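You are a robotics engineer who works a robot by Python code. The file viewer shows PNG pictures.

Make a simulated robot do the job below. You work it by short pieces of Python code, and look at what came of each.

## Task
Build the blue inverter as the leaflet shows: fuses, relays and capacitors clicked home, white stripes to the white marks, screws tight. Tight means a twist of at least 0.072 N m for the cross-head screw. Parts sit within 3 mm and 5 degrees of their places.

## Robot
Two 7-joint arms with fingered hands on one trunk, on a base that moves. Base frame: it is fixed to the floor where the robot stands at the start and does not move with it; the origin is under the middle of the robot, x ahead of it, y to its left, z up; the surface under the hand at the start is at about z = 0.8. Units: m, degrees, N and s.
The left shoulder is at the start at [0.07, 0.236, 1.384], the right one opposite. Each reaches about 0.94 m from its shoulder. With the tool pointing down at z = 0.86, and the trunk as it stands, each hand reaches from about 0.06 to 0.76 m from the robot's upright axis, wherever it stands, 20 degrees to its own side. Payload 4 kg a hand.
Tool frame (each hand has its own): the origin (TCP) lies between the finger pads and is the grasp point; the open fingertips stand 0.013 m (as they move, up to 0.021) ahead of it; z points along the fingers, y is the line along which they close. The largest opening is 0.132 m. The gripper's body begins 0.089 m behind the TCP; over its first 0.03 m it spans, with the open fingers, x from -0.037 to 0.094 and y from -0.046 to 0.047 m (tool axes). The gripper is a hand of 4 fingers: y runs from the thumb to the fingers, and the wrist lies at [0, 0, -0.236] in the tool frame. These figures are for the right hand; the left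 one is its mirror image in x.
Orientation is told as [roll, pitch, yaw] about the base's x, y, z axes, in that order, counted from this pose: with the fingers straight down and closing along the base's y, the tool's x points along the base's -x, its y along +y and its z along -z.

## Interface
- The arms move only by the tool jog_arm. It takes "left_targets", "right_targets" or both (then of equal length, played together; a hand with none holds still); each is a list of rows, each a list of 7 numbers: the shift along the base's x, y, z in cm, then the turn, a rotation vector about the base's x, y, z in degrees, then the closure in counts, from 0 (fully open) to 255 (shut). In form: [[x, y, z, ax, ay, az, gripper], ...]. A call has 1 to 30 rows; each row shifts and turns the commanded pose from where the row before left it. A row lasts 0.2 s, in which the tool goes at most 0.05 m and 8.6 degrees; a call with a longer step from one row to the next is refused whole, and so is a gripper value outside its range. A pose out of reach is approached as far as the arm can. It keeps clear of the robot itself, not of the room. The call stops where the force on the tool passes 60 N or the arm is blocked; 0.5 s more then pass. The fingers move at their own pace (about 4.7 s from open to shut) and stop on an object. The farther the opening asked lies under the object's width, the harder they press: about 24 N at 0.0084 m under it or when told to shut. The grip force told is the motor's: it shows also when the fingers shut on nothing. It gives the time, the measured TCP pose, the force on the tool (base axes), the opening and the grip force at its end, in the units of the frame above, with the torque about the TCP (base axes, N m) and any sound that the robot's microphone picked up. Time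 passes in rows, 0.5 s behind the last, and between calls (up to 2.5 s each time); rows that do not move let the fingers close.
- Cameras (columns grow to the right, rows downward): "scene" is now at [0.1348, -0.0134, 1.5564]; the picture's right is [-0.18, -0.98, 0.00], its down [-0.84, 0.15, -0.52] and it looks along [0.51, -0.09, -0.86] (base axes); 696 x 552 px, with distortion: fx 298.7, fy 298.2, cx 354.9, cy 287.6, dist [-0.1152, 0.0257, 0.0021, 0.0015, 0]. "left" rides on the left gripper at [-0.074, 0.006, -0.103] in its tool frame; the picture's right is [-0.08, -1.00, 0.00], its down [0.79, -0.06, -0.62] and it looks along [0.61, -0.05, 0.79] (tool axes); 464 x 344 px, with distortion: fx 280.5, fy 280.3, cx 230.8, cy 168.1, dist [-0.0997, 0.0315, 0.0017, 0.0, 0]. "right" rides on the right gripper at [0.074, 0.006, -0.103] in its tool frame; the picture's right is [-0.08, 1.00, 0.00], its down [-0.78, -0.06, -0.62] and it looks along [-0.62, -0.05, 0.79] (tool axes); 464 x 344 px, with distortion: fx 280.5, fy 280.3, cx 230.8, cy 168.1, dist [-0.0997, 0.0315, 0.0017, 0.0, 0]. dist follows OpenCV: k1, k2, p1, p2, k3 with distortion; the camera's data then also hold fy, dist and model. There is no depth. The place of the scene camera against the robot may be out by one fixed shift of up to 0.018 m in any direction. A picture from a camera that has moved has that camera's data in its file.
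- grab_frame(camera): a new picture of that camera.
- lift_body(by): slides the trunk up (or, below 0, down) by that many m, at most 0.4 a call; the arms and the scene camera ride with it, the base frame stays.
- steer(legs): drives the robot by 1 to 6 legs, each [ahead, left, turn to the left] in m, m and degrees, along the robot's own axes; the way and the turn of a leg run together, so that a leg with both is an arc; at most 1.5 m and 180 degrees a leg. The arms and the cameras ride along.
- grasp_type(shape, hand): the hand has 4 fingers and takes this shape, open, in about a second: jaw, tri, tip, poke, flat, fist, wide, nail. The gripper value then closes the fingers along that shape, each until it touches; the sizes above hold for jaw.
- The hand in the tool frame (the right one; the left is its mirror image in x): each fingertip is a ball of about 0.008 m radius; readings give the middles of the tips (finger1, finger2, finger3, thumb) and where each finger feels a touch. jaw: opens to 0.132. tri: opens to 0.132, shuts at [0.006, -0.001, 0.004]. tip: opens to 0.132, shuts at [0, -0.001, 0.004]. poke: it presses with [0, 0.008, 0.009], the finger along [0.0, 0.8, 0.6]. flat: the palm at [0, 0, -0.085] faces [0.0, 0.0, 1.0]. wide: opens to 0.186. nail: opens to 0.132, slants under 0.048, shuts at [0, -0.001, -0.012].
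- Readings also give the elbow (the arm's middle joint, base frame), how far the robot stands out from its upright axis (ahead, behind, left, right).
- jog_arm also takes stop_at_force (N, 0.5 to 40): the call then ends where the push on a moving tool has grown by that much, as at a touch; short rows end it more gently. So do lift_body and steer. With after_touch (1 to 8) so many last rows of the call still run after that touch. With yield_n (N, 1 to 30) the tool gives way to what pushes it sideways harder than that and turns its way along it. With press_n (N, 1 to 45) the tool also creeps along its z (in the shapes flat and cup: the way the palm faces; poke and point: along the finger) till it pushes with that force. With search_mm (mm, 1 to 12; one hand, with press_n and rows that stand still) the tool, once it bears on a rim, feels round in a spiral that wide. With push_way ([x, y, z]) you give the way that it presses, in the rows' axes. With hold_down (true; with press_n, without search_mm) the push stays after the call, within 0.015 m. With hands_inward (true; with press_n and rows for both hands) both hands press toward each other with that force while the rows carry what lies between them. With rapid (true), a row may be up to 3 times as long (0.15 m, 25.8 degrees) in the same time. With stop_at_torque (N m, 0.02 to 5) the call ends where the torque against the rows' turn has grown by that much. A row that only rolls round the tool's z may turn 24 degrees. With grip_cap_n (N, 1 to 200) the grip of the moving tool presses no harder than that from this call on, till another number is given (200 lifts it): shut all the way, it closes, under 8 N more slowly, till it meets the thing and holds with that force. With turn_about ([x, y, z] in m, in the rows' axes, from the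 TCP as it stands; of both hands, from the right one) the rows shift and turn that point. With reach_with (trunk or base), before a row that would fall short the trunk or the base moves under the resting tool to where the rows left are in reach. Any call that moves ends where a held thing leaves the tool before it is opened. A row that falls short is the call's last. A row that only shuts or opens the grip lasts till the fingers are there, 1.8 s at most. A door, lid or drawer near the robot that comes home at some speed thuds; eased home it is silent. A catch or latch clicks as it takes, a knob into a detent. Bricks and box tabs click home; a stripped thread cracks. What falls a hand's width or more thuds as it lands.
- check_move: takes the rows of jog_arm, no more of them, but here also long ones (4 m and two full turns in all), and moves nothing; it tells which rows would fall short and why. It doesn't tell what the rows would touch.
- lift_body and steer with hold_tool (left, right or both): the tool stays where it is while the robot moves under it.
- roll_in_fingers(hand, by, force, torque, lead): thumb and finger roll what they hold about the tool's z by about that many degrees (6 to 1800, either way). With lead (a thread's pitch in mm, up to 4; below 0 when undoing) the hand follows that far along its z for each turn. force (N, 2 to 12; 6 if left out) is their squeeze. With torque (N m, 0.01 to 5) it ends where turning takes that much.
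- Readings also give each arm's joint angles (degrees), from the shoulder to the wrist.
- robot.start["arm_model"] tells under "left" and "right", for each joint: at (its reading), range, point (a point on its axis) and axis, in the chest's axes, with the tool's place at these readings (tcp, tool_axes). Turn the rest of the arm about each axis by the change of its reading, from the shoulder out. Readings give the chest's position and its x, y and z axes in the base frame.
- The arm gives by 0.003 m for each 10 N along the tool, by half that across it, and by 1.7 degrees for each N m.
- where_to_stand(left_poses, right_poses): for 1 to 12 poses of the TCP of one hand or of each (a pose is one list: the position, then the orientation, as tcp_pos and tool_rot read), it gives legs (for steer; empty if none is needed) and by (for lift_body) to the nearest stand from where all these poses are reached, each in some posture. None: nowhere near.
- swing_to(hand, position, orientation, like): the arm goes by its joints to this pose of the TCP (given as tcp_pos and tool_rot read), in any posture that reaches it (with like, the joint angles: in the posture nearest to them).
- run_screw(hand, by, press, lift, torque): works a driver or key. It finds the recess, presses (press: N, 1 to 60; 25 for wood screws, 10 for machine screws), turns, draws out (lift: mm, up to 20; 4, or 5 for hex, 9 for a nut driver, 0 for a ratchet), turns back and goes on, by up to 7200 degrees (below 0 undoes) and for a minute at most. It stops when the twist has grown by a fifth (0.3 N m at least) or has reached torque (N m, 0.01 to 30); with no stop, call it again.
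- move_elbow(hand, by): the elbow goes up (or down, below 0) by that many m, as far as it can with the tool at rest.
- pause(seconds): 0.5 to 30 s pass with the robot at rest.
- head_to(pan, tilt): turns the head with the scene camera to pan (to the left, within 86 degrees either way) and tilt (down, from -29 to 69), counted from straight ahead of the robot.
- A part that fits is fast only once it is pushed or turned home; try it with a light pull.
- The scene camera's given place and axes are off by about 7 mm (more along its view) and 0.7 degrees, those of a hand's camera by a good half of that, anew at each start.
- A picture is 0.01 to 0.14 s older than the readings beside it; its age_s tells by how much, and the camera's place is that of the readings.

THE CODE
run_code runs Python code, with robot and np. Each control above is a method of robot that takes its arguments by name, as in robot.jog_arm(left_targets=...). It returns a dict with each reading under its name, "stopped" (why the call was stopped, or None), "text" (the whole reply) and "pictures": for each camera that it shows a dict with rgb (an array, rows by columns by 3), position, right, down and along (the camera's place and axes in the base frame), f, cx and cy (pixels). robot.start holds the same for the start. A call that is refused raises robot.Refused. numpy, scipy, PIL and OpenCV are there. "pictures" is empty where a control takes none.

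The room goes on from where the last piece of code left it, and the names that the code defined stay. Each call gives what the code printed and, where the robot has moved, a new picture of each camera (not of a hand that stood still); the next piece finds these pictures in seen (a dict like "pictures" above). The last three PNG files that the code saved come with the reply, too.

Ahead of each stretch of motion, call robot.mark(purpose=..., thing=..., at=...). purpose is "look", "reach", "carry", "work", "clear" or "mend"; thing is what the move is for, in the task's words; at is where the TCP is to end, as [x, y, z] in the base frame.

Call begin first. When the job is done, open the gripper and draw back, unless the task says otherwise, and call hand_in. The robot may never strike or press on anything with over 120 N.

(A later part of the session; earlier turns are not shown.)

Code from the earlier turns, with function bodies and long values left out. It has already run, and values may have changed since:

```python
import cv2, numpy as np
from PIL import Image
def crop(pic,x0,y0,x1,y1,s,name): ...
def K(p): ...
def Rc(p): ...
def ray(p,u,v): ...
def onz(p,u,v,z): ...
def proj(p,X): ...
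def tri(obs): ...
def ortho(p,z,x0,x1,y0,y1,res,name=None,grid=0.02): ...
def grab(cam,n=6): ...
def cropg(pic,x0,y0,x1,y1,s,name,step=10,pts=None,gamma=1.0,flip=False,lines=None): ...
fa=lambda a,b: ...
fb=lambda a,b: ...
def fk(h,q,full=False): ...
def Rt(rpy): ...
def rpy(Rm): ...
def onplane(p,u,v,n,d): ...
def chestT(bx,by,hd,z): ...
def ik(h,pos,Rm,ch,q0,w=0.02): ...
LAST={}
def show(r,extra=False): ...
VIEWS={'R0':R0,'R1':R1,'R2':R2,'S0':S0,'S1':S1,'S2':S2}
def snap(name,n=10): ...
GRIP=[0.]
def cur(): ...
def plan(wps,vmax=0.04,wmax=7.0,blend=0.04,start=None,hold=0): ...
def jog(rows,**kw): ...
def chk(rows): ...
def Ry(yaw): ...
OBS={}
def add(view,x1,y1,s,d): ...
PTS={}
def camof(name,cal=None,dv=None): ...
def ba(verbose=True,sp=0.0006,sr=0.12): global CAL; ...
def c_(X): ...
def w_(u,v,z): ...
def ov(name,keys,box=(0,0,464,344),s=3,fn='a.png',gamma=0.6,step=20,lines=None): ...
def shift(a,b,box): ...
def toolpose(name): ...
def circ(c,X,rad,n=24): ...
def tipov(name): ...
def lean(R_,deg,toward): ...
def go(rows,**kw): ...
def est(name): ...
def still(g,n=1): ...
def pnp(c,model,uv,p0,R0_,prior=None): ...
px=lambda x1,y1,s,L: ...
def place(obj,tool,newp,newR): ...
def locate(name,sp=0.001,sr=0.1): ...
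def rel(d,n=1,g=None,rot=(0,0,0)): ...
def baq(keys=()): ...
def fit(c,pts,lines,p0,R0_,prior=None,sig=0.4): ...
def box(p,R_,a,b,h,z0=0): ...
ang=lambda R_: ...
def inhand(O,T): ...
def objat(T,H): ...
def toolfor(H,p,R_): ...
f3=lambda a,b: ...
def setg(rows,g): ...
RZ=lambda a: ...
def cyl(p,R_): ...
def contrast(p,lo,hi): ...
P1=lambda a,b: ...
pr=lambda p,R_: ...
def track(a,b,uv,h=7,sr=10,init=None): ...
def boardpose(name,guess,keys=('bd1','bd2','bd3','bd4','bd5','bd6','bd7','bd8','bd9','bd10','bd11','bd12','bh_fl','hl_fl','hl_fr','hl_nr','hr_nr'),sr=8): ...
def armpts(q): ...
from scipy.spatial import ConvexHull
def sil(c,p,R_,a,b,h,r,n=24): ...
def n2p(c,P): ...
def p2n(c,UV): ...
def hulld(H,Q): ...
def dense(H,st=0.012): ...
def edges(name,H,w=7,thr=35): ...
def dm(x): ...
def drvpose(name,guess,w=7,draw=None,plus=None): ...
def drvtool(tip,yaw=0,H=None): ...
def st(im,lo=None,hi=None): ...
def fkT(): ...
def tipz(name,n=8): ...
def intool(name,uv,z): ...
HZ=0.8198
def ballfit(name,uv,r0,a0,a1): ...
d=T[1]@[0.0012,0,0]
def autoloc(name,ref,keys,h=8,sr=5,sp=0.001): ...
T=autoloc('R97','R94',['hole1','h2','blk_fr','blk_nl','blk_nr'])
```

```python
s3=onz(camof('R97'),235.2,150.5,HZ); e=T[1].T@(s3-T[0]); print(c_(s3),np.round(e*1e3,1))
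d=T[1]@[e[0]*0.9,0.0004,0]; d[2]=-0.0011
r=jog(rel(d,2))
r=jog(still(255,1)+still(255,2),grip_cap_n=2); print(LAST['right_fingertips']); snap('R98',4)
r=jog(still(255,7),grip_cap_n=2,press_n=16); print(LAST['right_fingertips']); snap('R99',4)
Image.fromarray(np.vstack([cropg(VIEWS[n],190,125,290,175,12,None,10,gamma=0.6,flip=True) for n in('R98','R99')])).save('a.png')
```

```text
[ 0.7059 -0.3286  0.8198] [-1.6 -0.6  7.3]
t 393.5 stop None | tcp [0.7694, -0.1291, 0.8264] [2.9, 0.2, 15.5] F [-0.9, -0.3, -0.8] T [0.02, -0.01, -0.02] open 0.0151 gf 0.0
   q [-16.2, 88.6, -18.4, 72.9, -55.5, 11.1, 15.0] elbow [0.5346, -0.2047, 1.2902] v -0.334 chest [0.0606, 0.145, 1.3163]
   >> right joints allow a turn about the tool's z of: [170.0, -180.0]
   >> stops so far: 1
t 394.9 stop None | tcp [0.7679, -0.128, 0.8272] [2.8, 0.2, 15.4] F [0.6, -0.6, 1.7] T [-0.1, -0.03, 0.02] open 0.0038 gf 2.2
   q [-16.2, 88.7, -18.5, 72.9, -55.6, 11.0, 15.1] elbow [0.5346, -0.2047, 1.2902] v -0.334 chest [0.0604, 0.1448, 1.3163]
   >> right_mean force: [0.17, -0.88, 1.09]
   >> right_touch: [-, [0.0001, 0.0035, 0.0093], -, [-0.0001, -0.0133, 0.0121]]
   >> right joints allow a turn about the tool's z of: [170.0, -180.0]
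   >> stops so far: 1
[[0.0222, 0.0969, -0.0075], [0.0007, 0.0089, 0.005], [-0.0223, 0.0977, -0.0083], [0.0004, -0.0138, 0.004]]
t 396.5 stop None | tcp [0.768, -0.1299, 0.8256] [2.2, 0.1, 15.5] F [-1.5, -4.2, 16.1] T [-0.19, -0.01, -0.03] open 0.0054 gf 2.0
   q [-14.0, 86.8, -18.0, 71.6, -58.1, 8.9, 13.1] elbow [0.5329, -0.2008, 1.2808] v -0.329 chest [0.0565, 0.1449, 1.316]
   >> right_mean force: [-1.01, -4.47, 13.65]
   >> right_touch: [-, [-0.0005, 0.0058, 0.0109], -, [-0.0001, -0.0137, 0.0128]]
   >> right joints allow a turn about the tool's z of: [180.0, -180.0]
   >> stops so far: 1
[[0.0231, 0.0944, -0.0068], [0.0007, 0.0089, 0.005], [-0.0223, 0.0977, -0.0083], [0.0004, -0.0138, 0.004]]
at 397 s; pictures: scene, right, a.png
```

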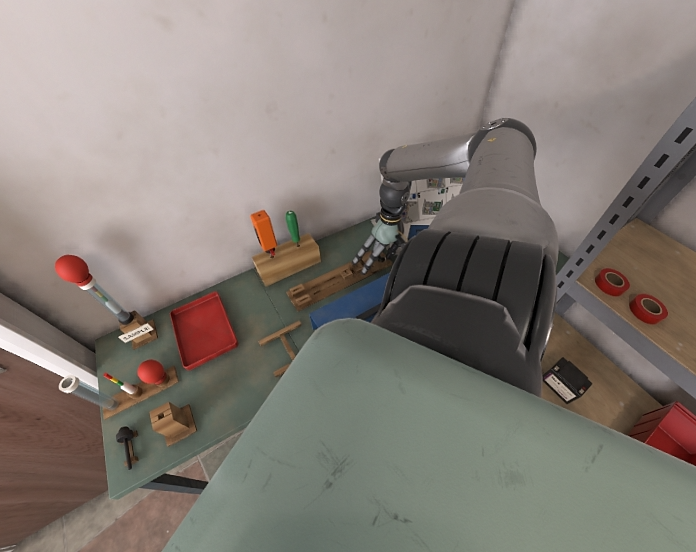

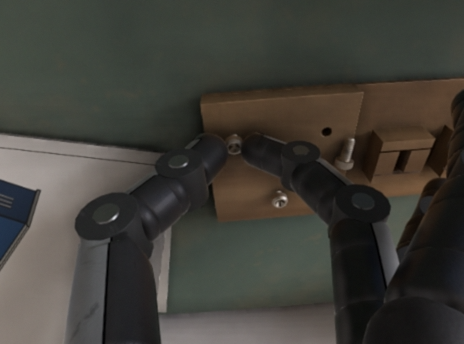

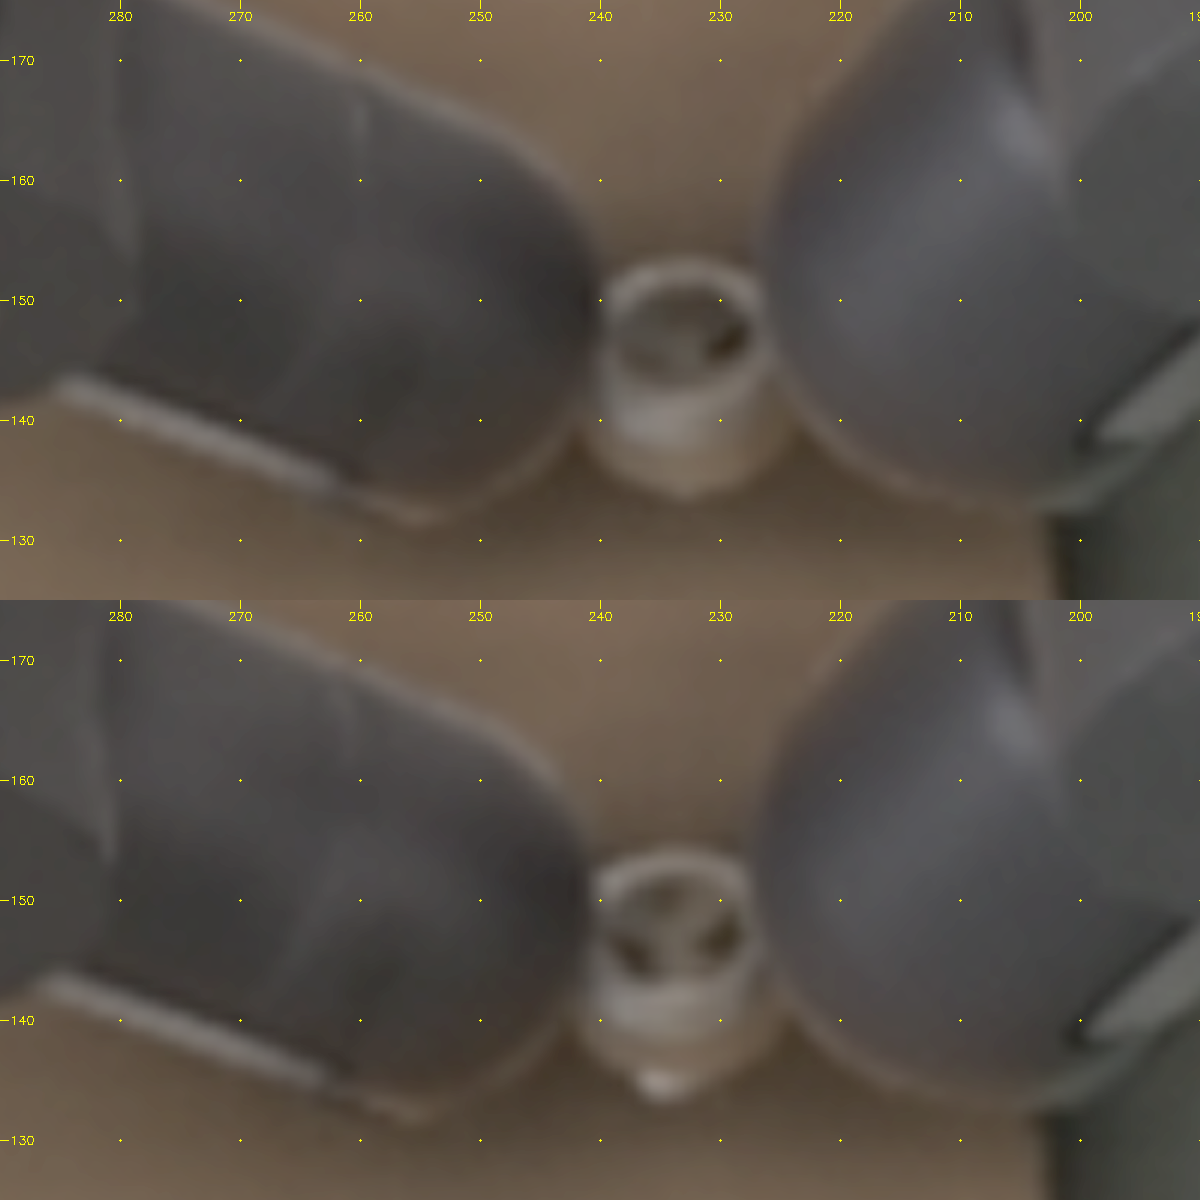

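```python
r=jog(rel((0,0,.006),3)+rel((0,0,.005),5)); print(LAST['right_fingertips']); snap('R100',3)
r=robot.pause(seconds=1.5); show(r); snap('R101',4)
Image.fromarray(np.vstack([cropg(VIEWS[n],190,125,290,175,12,None,10,gamma=0.6,flip=True) for n in('R100','R101')])).save('a.png')
```

```text
t 398.7 stop None | tcp [0.7688, -0.1284, 0.8297] [2.6, 0.3, 15.5] F [-0.3, -0.7, 0.2] T [0.0, 0.02, -0.01] open 0.0033 gf 1.0
   q [-17.4, 90.3, -19.2, 73.9, -53.9, 12.4, 16.6] elbow [0.5362, -0.2021, 1.2978] v -0.332 chest [0.059, 0.1459, 1.3161]
   >> right_touch: [-, -, -, [0.0005, -0.0042, 0.0088]]
   >> right joints allow a turn about the tool's z of: [170.0, -240.0]
   >> stops so far: 1
[[0.0231, 0.0944, -0.0068], [0.0001, 0.0067, 0.0037], [-0.0223, 0.0977, -0.0083], [0.0003, -0.0107, 0.0026]]
t 400.2 stop None | tcp [0.7688, -0.1285, 0.8295] [2.7, 0.3, 15.5] F [0.9, -0.5, 0.7] T [-0.01, -0.02, 0.01] open 0.0033 gf 1.8
   q [-17.4, 90.3, -19.2, 73.9, -53.8, 12.4, 16.6] elbow [0.5362, -0.2021, 1.2978] v -0.332 chest [0.0591, 0.1458, 1.3161]
   >> right_mean force: [0.08, -0.5, 0.23]
   >> right_touch: [-, -, -, [-0.0004, -0.0042, 0.0085]]
   >> stops so far: 1
at 400 s; pictures: scene, right, a.png
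```

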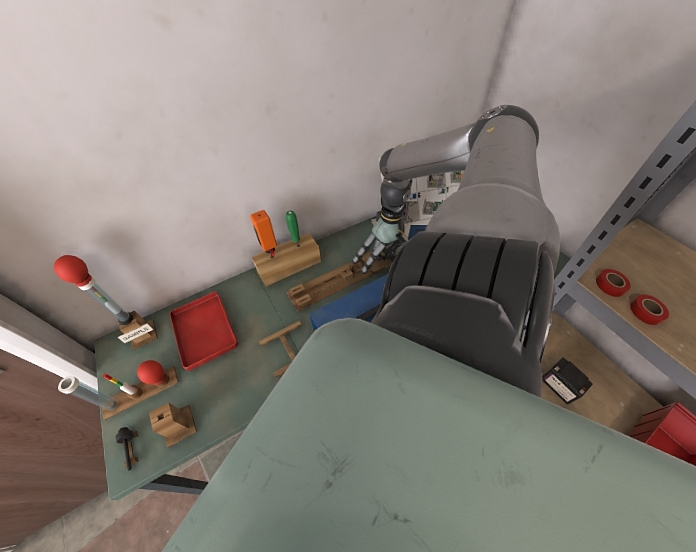

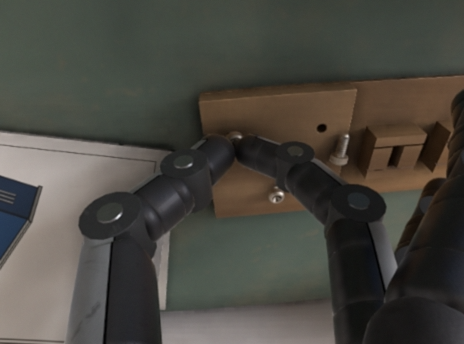

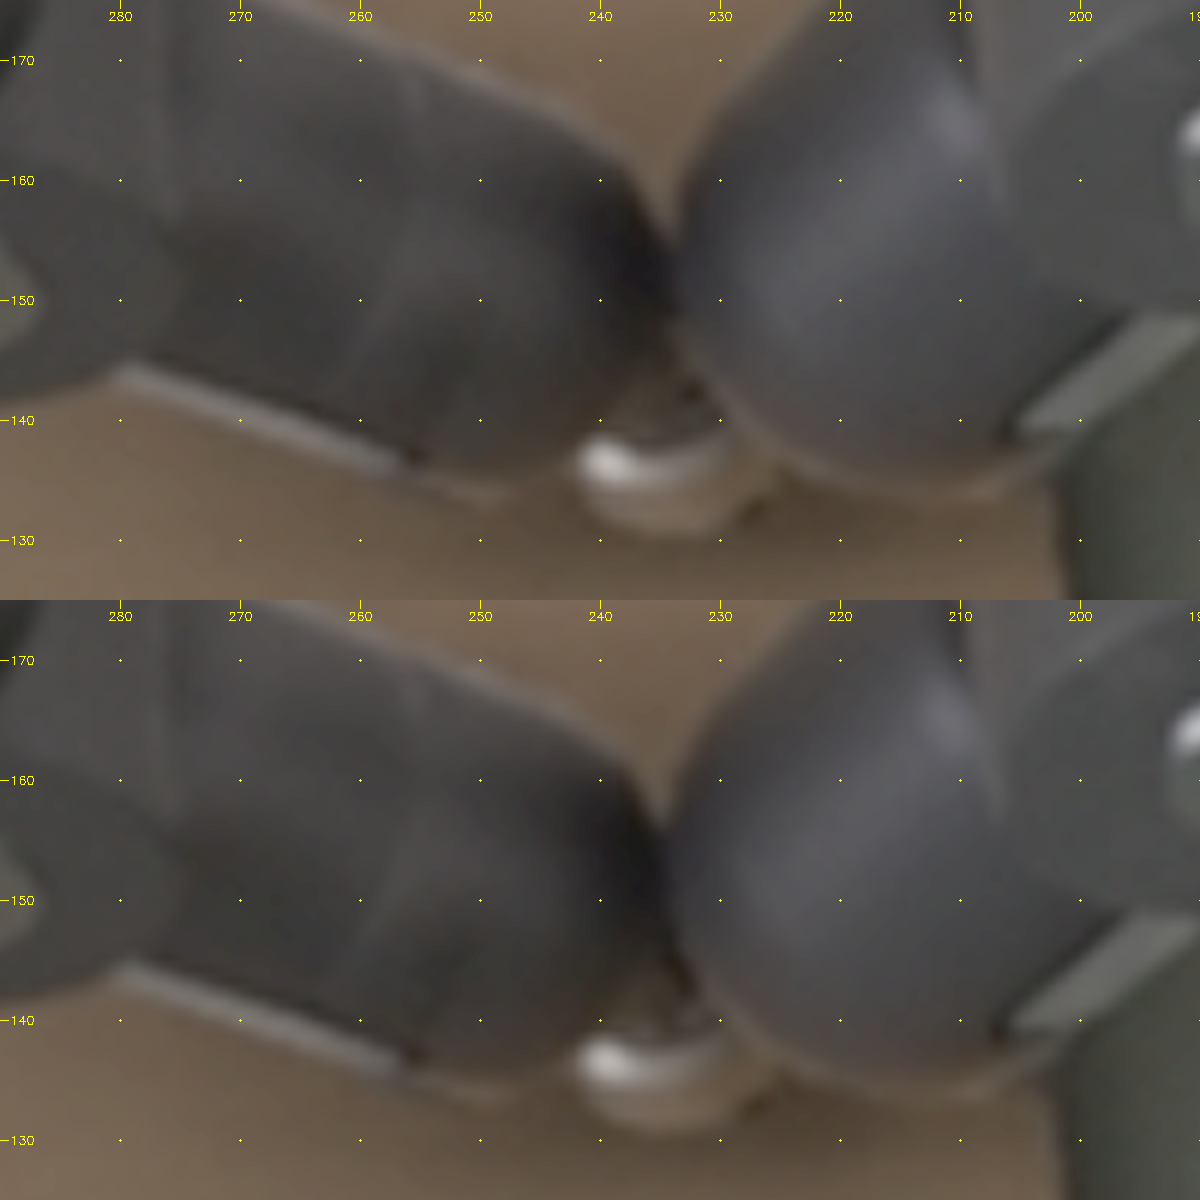

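```python
robot.mark(purpose='mend',thing='screw',at=[float(x) for x in w_(0.7054,-0.3293,0.8095)])
r=go(plan([(w_(0.7054,-0.3290,0.842),Ry(15.5),None)],start=est('R101'),vmax=0.012))
r=robot.grasp_type(shape='nail',hand='right'); GRIP[0]=0; show(r,True)
r=jog(still(222,2)); print(LAST['right_fingertips'])
if LAST['right_opening']<0.03:
    r=go(rel((0,0,-0.0285),3)); print(LAST['right_fingertips'])
    snap('R102',24); ov('R102',['hole1','h2','blk_fr','blk_nl','blk_nr'],box=(170,100,390,250),s=6,fn='a.png',step=10,gamma=0.6)
    T=autoloc('R102','R94',['hole1','h2','blk_fr','blk_nl','blk_nr']); print(c_(T[0]))
```

```text
t 400.7 stop stopped in row 2 (right hand): the held thing left the tool; the commanded pose is now the measured one | tcp [0.7668, -0.1282, 0.834] [2.0, 0.1, 15.6] F [-0.7, -0.3, -0.1] T [-0.01, -0.01, -0.01] open 0.0031 gf 0.0
   q [-18.0, 92.2, -20.5, 75.6, -52.1, 12.9, 18.8] elbow [0.5405, -0.1978, 1.309] v -0.328 chest [0.0591, 0.1461, 1.3162]
   >> right joints allow a turn about the tool's z of: [150.0, -240.0]
   >> stops so far: 1
   >> stopped in row 2 (right hand): the held thing left the tool; the commanded pose is now the measured one
t 401.7 stop None | tcp [0.7666, -0.1285, 0.8335] [2.2, 0.1, 15.4] F [-0.2, 0.3, 0.3] T [0.01, 0.03, 0.0] open 0.1321 gf 0.0
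   q [-18.0, 92.2, -20.5, 75.6, -52.0, 12.9, 18.8] elbow [0.5382, -0.1974, 1.3109] v -0.328 chest [0.0591, 0.1458, 1.3161]
   >> stops so far: 1
   tips [[0.023, 0.1029, -0.0119], [0.0, 0.0704, 0.0075], [-0.023, 0.0984, -0.0078], [0.0, -0.0703, 0.0056]] [0.0582, 0.1429, 45.1]
t 405.2 stop None | tcp [0.7666, -0.1285, 0.8335] [2.2, 0.1, 15.4] F [-0.1, -0.2, 0.0] T [0.0, 0.0, -0.02] open 0.0172 gf 0.0
   q [-18.0, 92.2, -20.5, 75.6, -52.0, 12.9, 18.8] elbow [0.5382, -0.1974, 1.3109] v -0.328 chest [0.0591, 0.1459, 1.3161]
   >> right_mean force: [0.05, 0.0, 0.01]
   >> right joints allow a turn about the tool's z of: [150.0, -240.0]
   >> stops so far: 1
[[0.0236, 0.1019, -0.0114], [-0.0008, 0.0157, -0.0111], [-0.0231, 0.1019, -0.0122], [-0.0001, -0.0191, -0.0121]]
t 406.2 stop None | tcp [0.7678, -0.1289, 0.809] [2.0, 0.0, 15.6] F [0.5, -0.7, 3.7] T [-0.02, 0.0, 0.0] open 0.0177 gf 0.0
   q [-11.5, 83.3, -17.8, 69.5, -59.6, 5.7, 10.2] elbow [0.5302, -0.2019, 1.26] v -0.330 chest [0.0589, 0.1447, 1.3161]
   >> right_touch: [-, [0.0001, 0.0131, -0.003], -, [-0.0005, -0.0142, -0.0034]]
   >> right joints allow a turn about the tool's z of: [180.0, -180.0]
   >> stops so far: 1
[[0.0229, 0.1014, -0.011], [0.0001, 0.0171, -0.0107], [-0.0231, 0.1019, -0.0122], [-0.0005, -0.0177, -0.0131]]
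skip hole1 0.57
skip blk_nl 0.76
R102 located [ 0.3 -0.7 -0. ] [-0.03  0.    0.04] rms 0.22 vs tcp reading [0.  0.3 0.8]
[ 0.7056 -0.3291  0.8098]
at 406 s; pictures: scene, right, a.png
```

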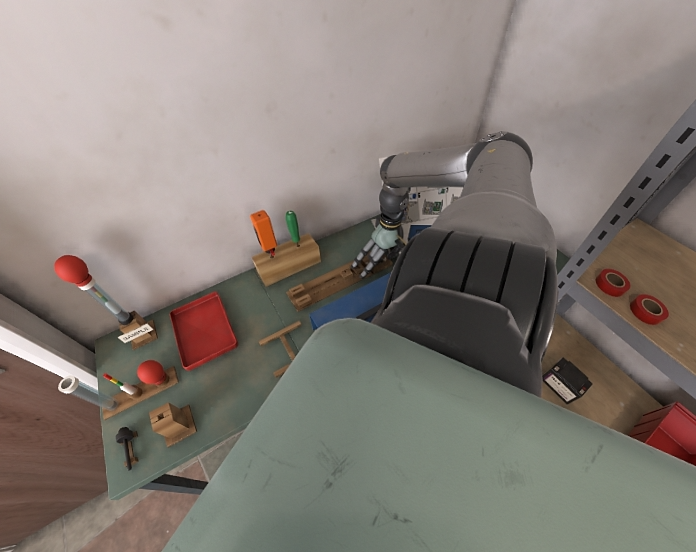

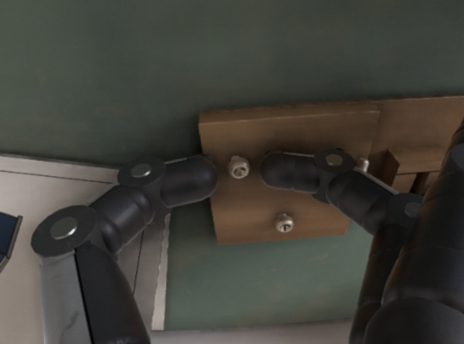

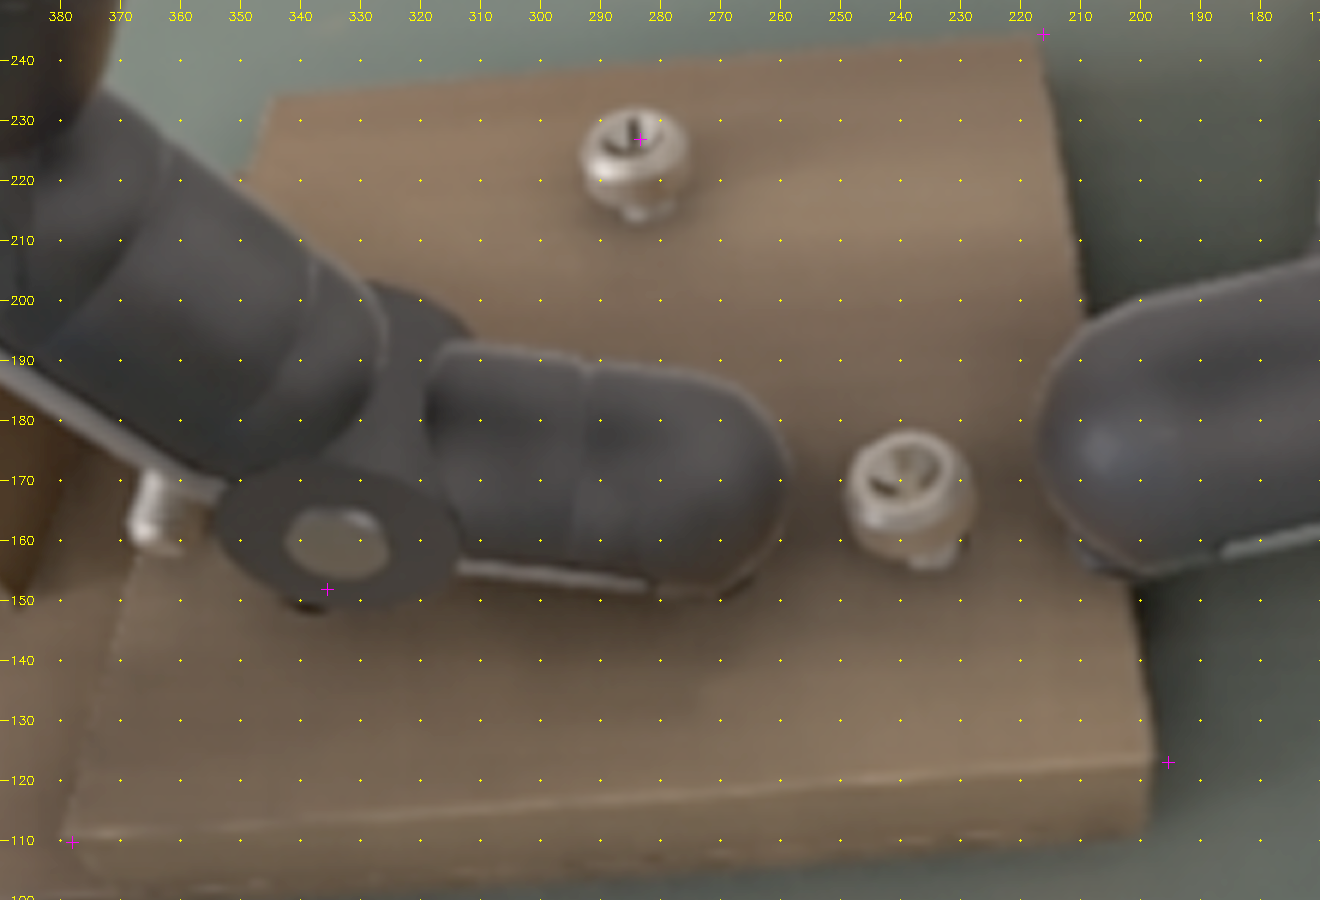

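```python
s3=onz(camof('R102'),238.7,171.3,HZ); e=T[1].T@(s3-T[0]); print(c_(s3),np.round(e*1e3,1))
d=T[1]@[e[0],0.0005,0]; d[2]=0.0006
r=jog(rel(d,2))
if not r['stopped']:
    r=jog(still(255,1)+still(255,3),grip_cap_n=6); print(LAST['right_fingertips'])
snap('R103',8); ov('R103',[],box=(190,130,290,200),s=12,fn='a.png',step=10,gamma=0.55)
```

```text
[ 0.7061 -0.3288  0.8198] [-0.6  0.7 -9.9]
t 406.8 stop None | tcp [0.7677, -0.1285, 0.8091] [2.0, 0.1, 15.6] F [0.4, -1.5, 2.8] T [-0.03, 0.03, -0.03] open 0.0177 gf 0.0
   q [-11.7, 83.4, -17.8, 69.7, -59.6, 5.6, 10.5] elbow [0.5304, -0.2053, 1.2606] v -0.333 chest [0.0592, 0.1445, 1.3159]
   >> right_touch: [-, -, -, [-0.0003, -0.0143, -0.0042]]
   >> right joints allow a turn about the tool's z of: [180.0, -180.0]
   >> stops so far: 1
t 408.9 stop None | tcp [0.7678, -0.1253, 0.8086] [2.6, -0.1, 15.7] F [0.0, 0.8, 5.1] T [0.32, 0.03, 0.04] open 0.0046 gf 5.7
   q [-11.4, 83.2, -17.7, 69.4, -59.6, 6.2, 10.0] elbow [0.5307, -0.2013, 1.2588] v -0.329 chest [0.0588, 0.1451, 1.316]
   >> right_mean force: [-0.03, -0.6, 4.31]
   >> right_touch: [-, [0.0002, 0.0016, -0.0089], [-0.0227, 0.0983, -0.0037], [0.0003, -0.0069, -0.0106]]
   >> right joints allow a turn about the tool's z of: [180.0, -180.0]
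   >> stops so far: 1
[[0.0231, 0.0844, 0.0024], [0.0004, 0.0077, -0.0122], [-0.0227, 0.0973, -0.0089], [0.0, -0.0124, -0.0138]]
at 409 s; pictures: scene, right, a.png
```

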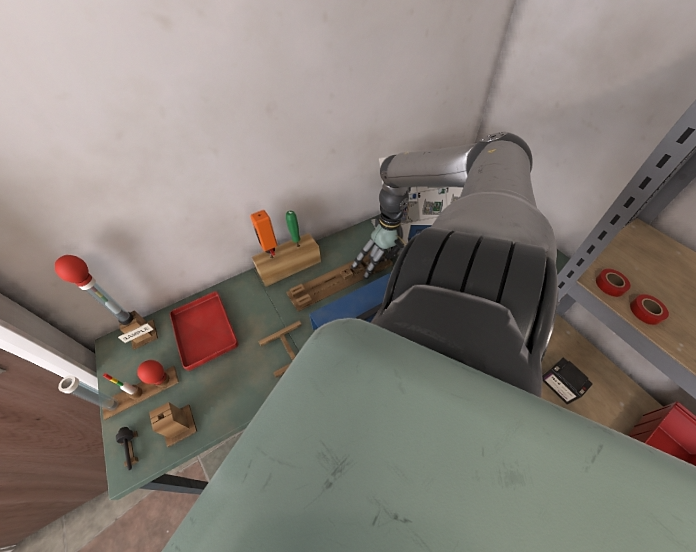

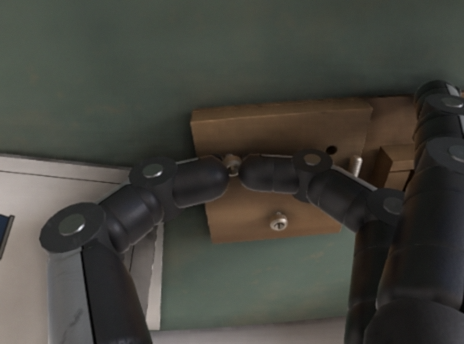

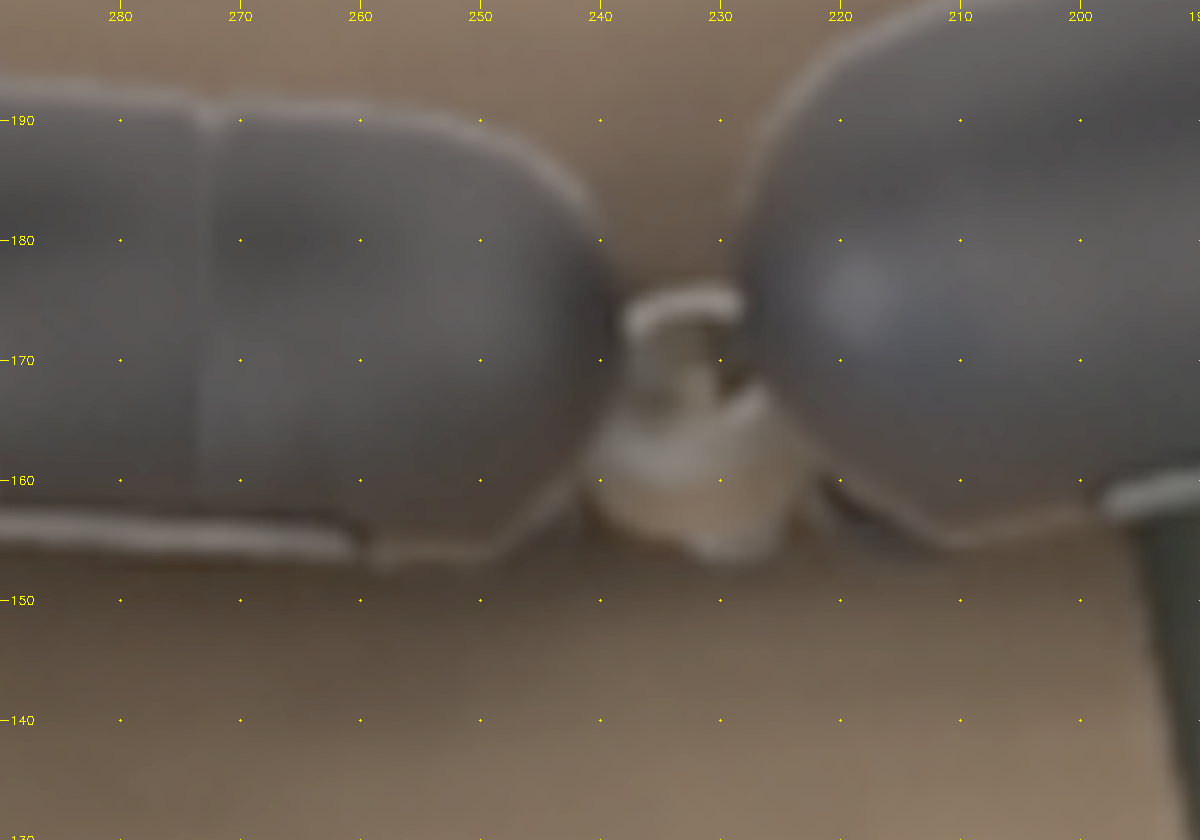

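```python
robot.mark(purpose='carry',thing='screw',at=[float(x) for x in w_(0.4235,-0.486,0.828)])
r=jog(rel((0,0,.006),12)+still(255,2)); print(LAST['right_fingertips'])
snap('R104',8); print(c_(est('R104')[0])); ov('R104',[],box=(190,130,290,200),s=12,fn='a.png',step=10,gamma=0.55)
```

```text
t 411.9 stop None | tcp [0.7693, -0.1275, 0.8136] [2.3, 0.0, 15.6] F [-0.7, 1.6, 2.4] T [0.22, 0.01, 0.05] open 0.0026 gf 4.9
   q [-12.4, 84.2, -17.5, 70.2, -59.2, 6.8, 11.0] elbow [0.532, -0.2056, 1.2659] v -0.334 chest [0.0593, 0.145, 1.3159]
   >> right_mean force: [-0.39, 1.58, 2.65]
   >> right_touch: [-, [-0.0001, 0.0014, -0.0052], [-0.0222, 0.0944, 0.0013], [-0.0007, -0.0066, -0.0064]]
   >> right joints allow a turn about the tool's z of: [180.0, -180.0]
   >> stops so far: 1
[[0.0229, 0.084, -0.0002], [0.0, 0.0081, -0.0112], [-0.0232, 0.0944, -0.0055], [-0.0004, -0.0113, -0.0133]]
[ 0.7074 -0.3275  0.8139]
at 412 s; pictures: scene, right, a.png
```

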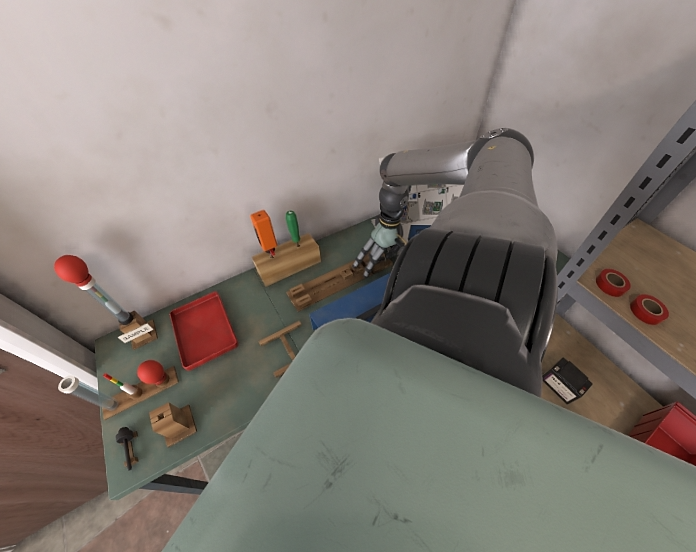

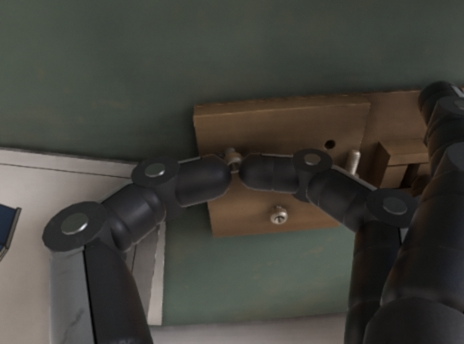

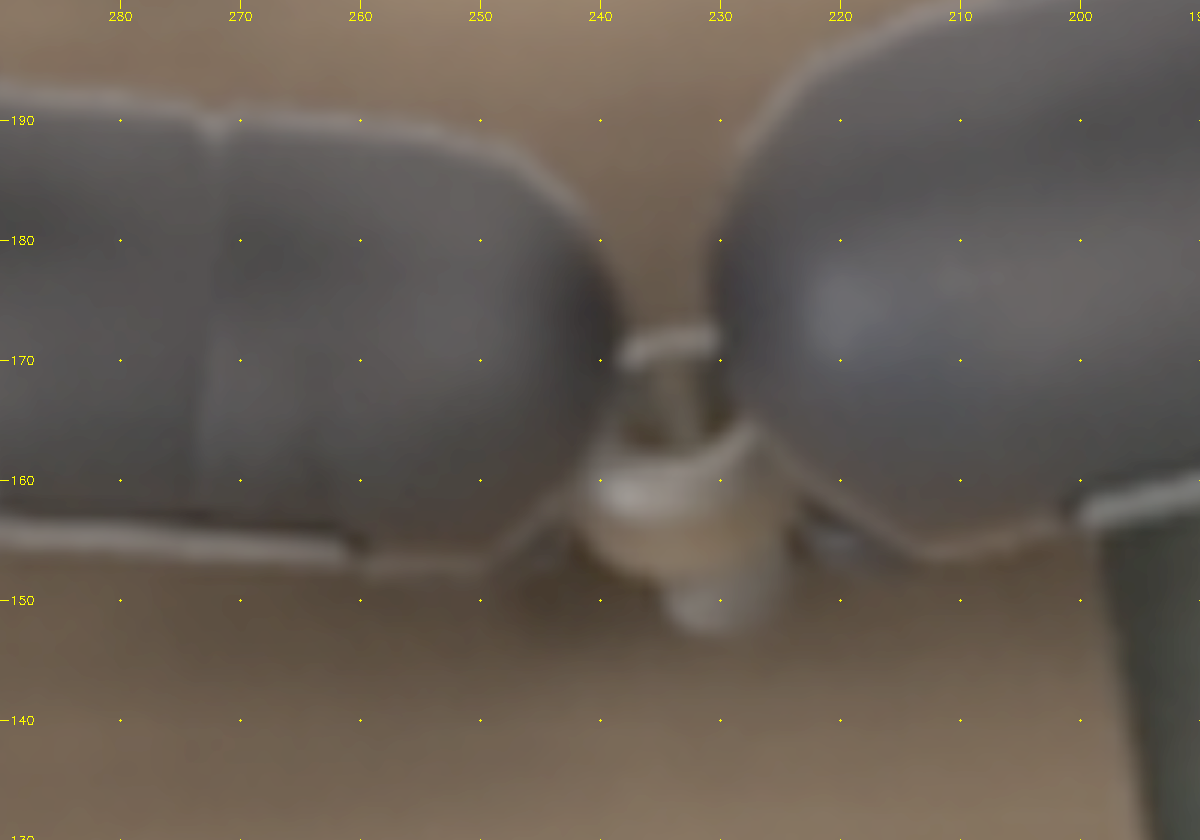

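```python
T=autoloc('R104','R94',['hole1','h2','blk_fr','blk_nr']); HOLE3=w_(0.7054,-0.3297,0.8123)
hd=intool('R104',(233.8,166.4),-0.0078); print(np.round(hd*1e3,1),c_(T[0]+T[1]@hd),c_(T[0]))
d=HOLE3-(T[0]+T[1]@hd); d[2]=0.002; print(d*1e3)
r=jog(rel(d,4)+still(255,3)); print(LAST['right_fingertips']); snap('R105',4)
r=robot.pause(seconds=2); show(r); snap('R106',4)
Image.fromarray(np.vstack([cropg(VIEWS[n],190,135,290,185,12,None,10,gamma=0.55,flip=True) for n in('R105','R106')])).save('a.png')
```

```text
R104 located [-0.1  0.3  0.5] [-0.01 -0.03  0.08] rms 0.25 vs tcp reading [-0.7  1.6  0.7]
[ 0.6 -1.3 -7.8] [ 0.7065 -0.3284  0.822 ] [ 0.707  -0.3268  0.8143]
[-0.6699 -1.5223  2.    ]
t 413.4 stop None | tcp [0.7679, -0.127, 0.8156] [2.7, 0.0, 15.6] F [-1.0, 1.9, 1.8] T [0.32, 0.01, 0.02] open 0.001 gf 5.9
   q [-14.2, 85.4, -17.3, 71.0, -57.9, 8.1, 12.1] elbow [0.5323, -0.2036, 1.2718] v -0.332 chest [0.0592, 0.1452, 1.3159]
   >> right_mean force: [-0.76, 2.87, 1.95]
   >> right_touch: [-, [-0.0004, 0.0017, -0.0031], [-0.0229, 0.0894, 0.0042], [-0.0004, -0.0055, -0.0048]]
   >> right joints allow a turn about the tool's z of: [180.0, -180.0]
   >> stops so far: 1
[[0.0232, 0.0789, 0.0032], [0.0006, 0.0084, -0.0096], [-0.023, 0.0904, -0.0037], [-0.0001, -0.0121, -0.0124]]
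t 415.4 stop None | tcp [0.7679, -0.1271, 0.8157] [2.7, 0.0, 15.6] F [-1.3, 3.2, 2.4] T [0.32, 0.04, 0.04] open 0.001 gf 5.2
   q [-14.2, 85.4, -17.3, 71.0, -57.9, 8.1, 12.1] elbow [0.5323, -0.2036, 1.2718] v -0.332 chest [0.0592, 0.1452, 1.3159]
   >> right_mean force: [-0.91, 2.71, 2.36]
   >> right_touch: [-, [0.0002, 0.0017, -0.0042], [-0.0231, 0.0893, 0.0038], [0.0002, -0.0059, -0.0045]]
   >> stops so far: 1
at 415 s; pictures: scene, a.png
```

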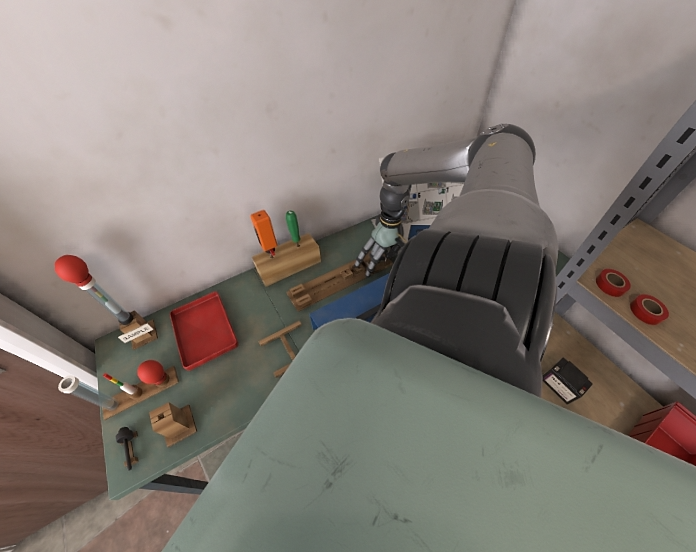

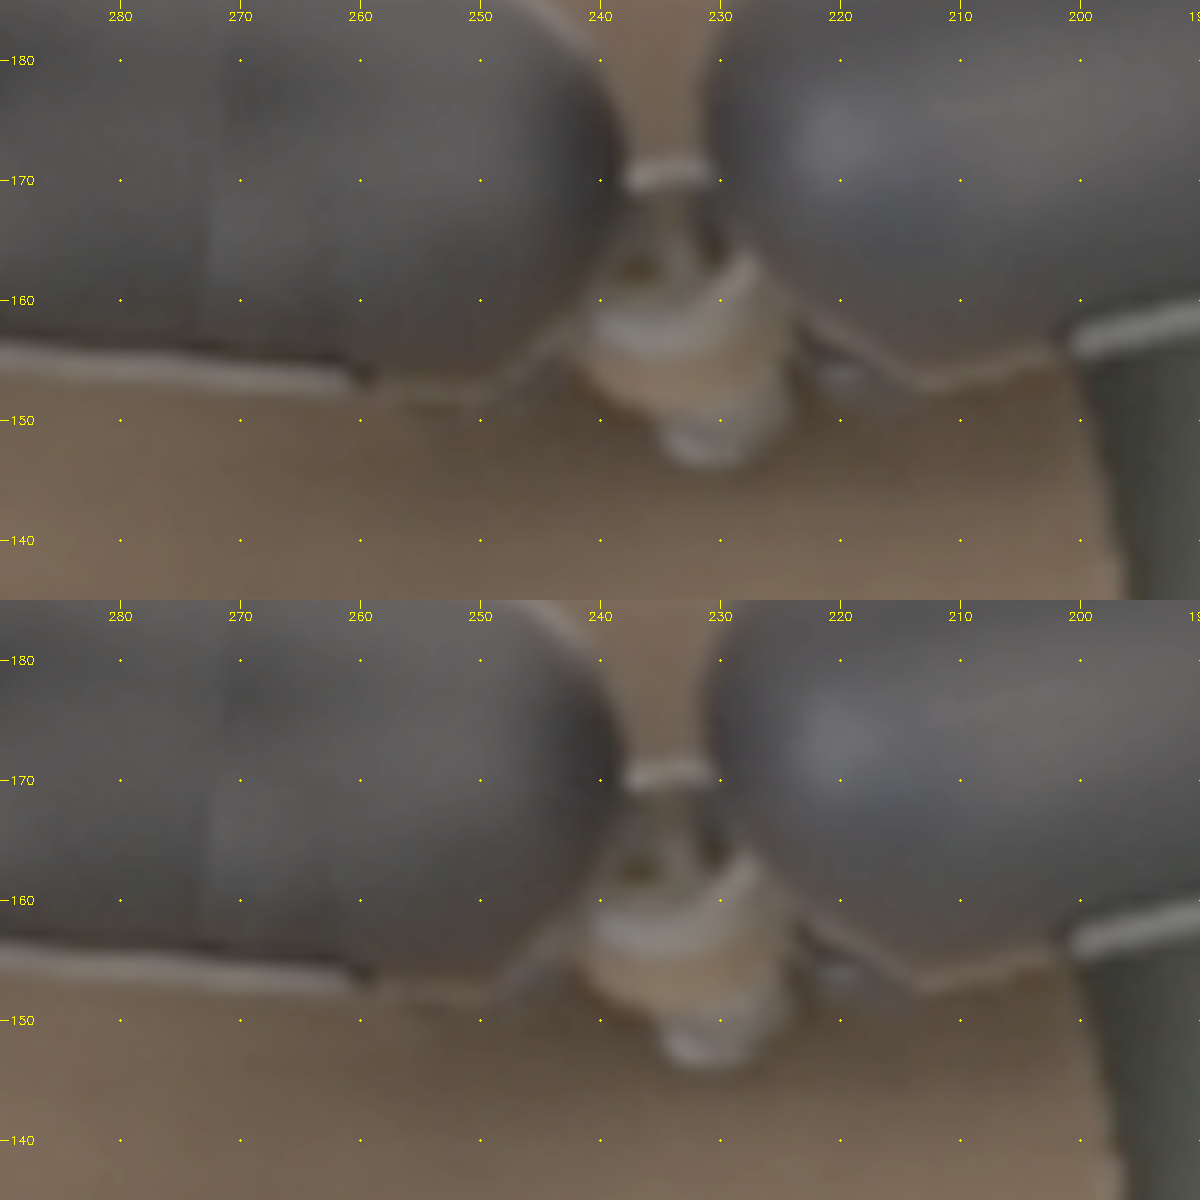

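```python
r=jog(rel((0,0,.0095),12)+still(255,2)); print(LAST['right_fingertips']); snap('R107',20)
ov('R107',[],box=(190,120,290,190),s=12,fn='a.png',step=10,gamma=0.55)
```

```text
t 418.3 stop None | tcp [0.7676, -0.1297, 0.8249] [2.1, 0.0, 15.6] F [0.8, -0.4, -0.1] T [0.02, -0.03, -0.02] open 0.0007 gf 6.1
   q [-17.2, 88.5, -17.5, 73.2, -55.5, 10.1, 15.2] elbow [0.5366, -0.2013, 1.2903] v -0.331 chest [0.0604, 0.1465, 1.3158]
   >> right_mean force: [-0.13, 0.04, 0.36]
   >> right_touch: [-, [-0.0001, 0.0033, -0.0036], -, [0.0006, -0.0051, -0.0061]]
   >> right joints allow a turn about the tool's z of: [170.0, -180.0]
   >> stops so far: 1
[[0.0228, 0.0797, 0.0039], [0.0006, 0.0084, -0.0096], [-0.0233, 0.0784, 0.0023], [0.0008, -0.0115, -0.0134]]
at 418 s; pictures: scene, right, a.png
```

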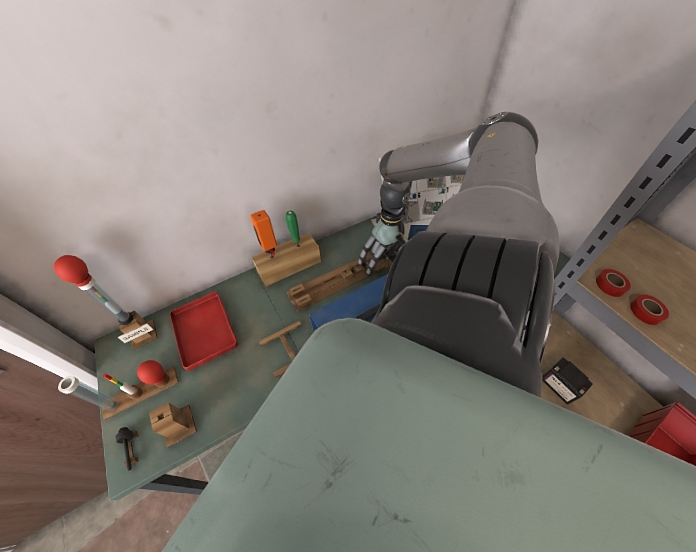

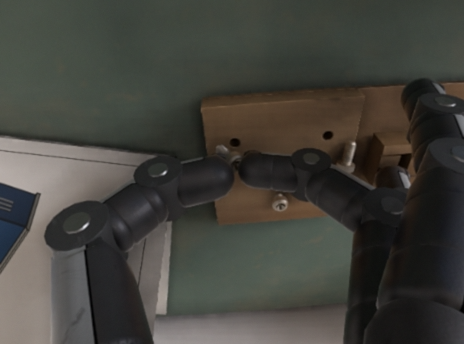

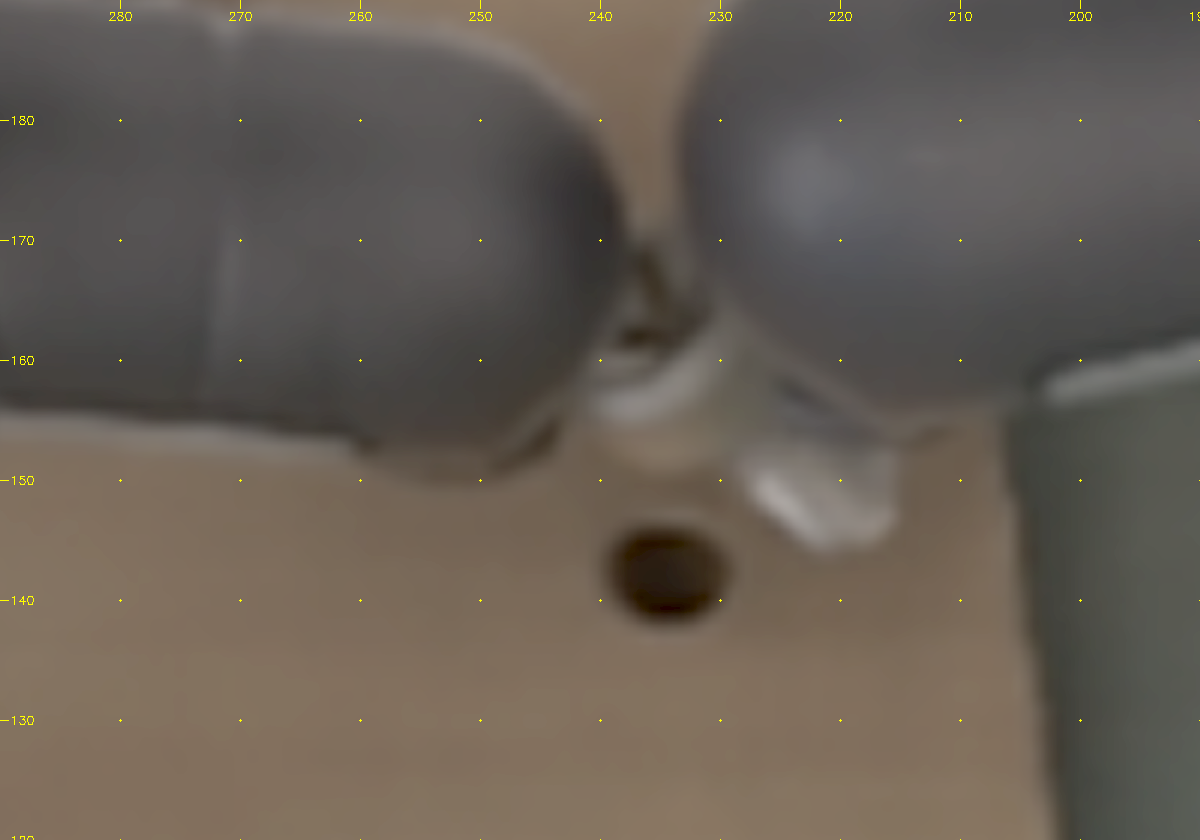

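```python
PROF=[(0,0.0036),(0.0014,0.0045),(0.0037,0.0045),(0.0037,0.00215),(0.0150,0.00215),(0.0157,0.0016)]
def screwlines(top,ax,prof=None):
    ax=np.array(ax,float); ax/=np.linalg.norm(ax); e1=np.cross(ax,[.3,.9,.1]); e1/=np.linalg.norm(e1); e2=np.cross(ax,e1); t=np.linspace(0,2*np.pi,33)
    return [np.array(top)+s*ax+r_*(np.outer(np.cos(t),e1)+np.outer(np.sin(t),e2)) for s,r_ in (prof or PROF)]
def screwsil(c,top,ax):
    L=[proj(c,l) for l in screwlines(top,ax)]; out=[L[0]]
    for g in(L[:3],L[3:]):
        P=np.vstack(g); H=P[ConvexHull(P).vertices]; out.append(np.vstack([H,H[:1]]))
    return out
def scr_tool(name,top,ax):
    T=toolpose(name); return screwsil(camof(name),T[0]+T[1]@np.array(top),T[1]@np.array(ax))
c=camof('R92'); hd=w_(0.7235,-0.2733,0.8168); en=w_(0.7104,-0.2719,0.8145); ax=(en-hd)/np.linalg.norm(en-hd)
A=cropg(VIEWS['R92'],222,140,262,180,17,None,5,gamma=0.6,flip=True,lines=screwsil(c,hd-ax*0.0019,ax))
B=cropg(VIEWS['R102'],264,205,304,245,17,None,5,gamma=0.6,flip=True,lines=screwsil(camof('R102'),PTS['h2'],[0,0,-1]))
snap('R107',60)
th=np.radians(30)
C=cropg(VIEWS['R107'],210,137,250,177,17,None,5,gamma=0.5,flip=True)
D=cropg(VIEWS['R107'],210,137,250,177,17,None,5,gamma=0.5,flip=True,lines=scr_tool('R107',[0.0,0.0002,-0.0058],[-0.05,-np.sin(th),np.cos(th)]))
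Image.fromarray(np.vstack([np.hstack([A,B]),np.hstack([C,D])])).save('a.png')
```

```text
at 418 s; pictures: a.png
```

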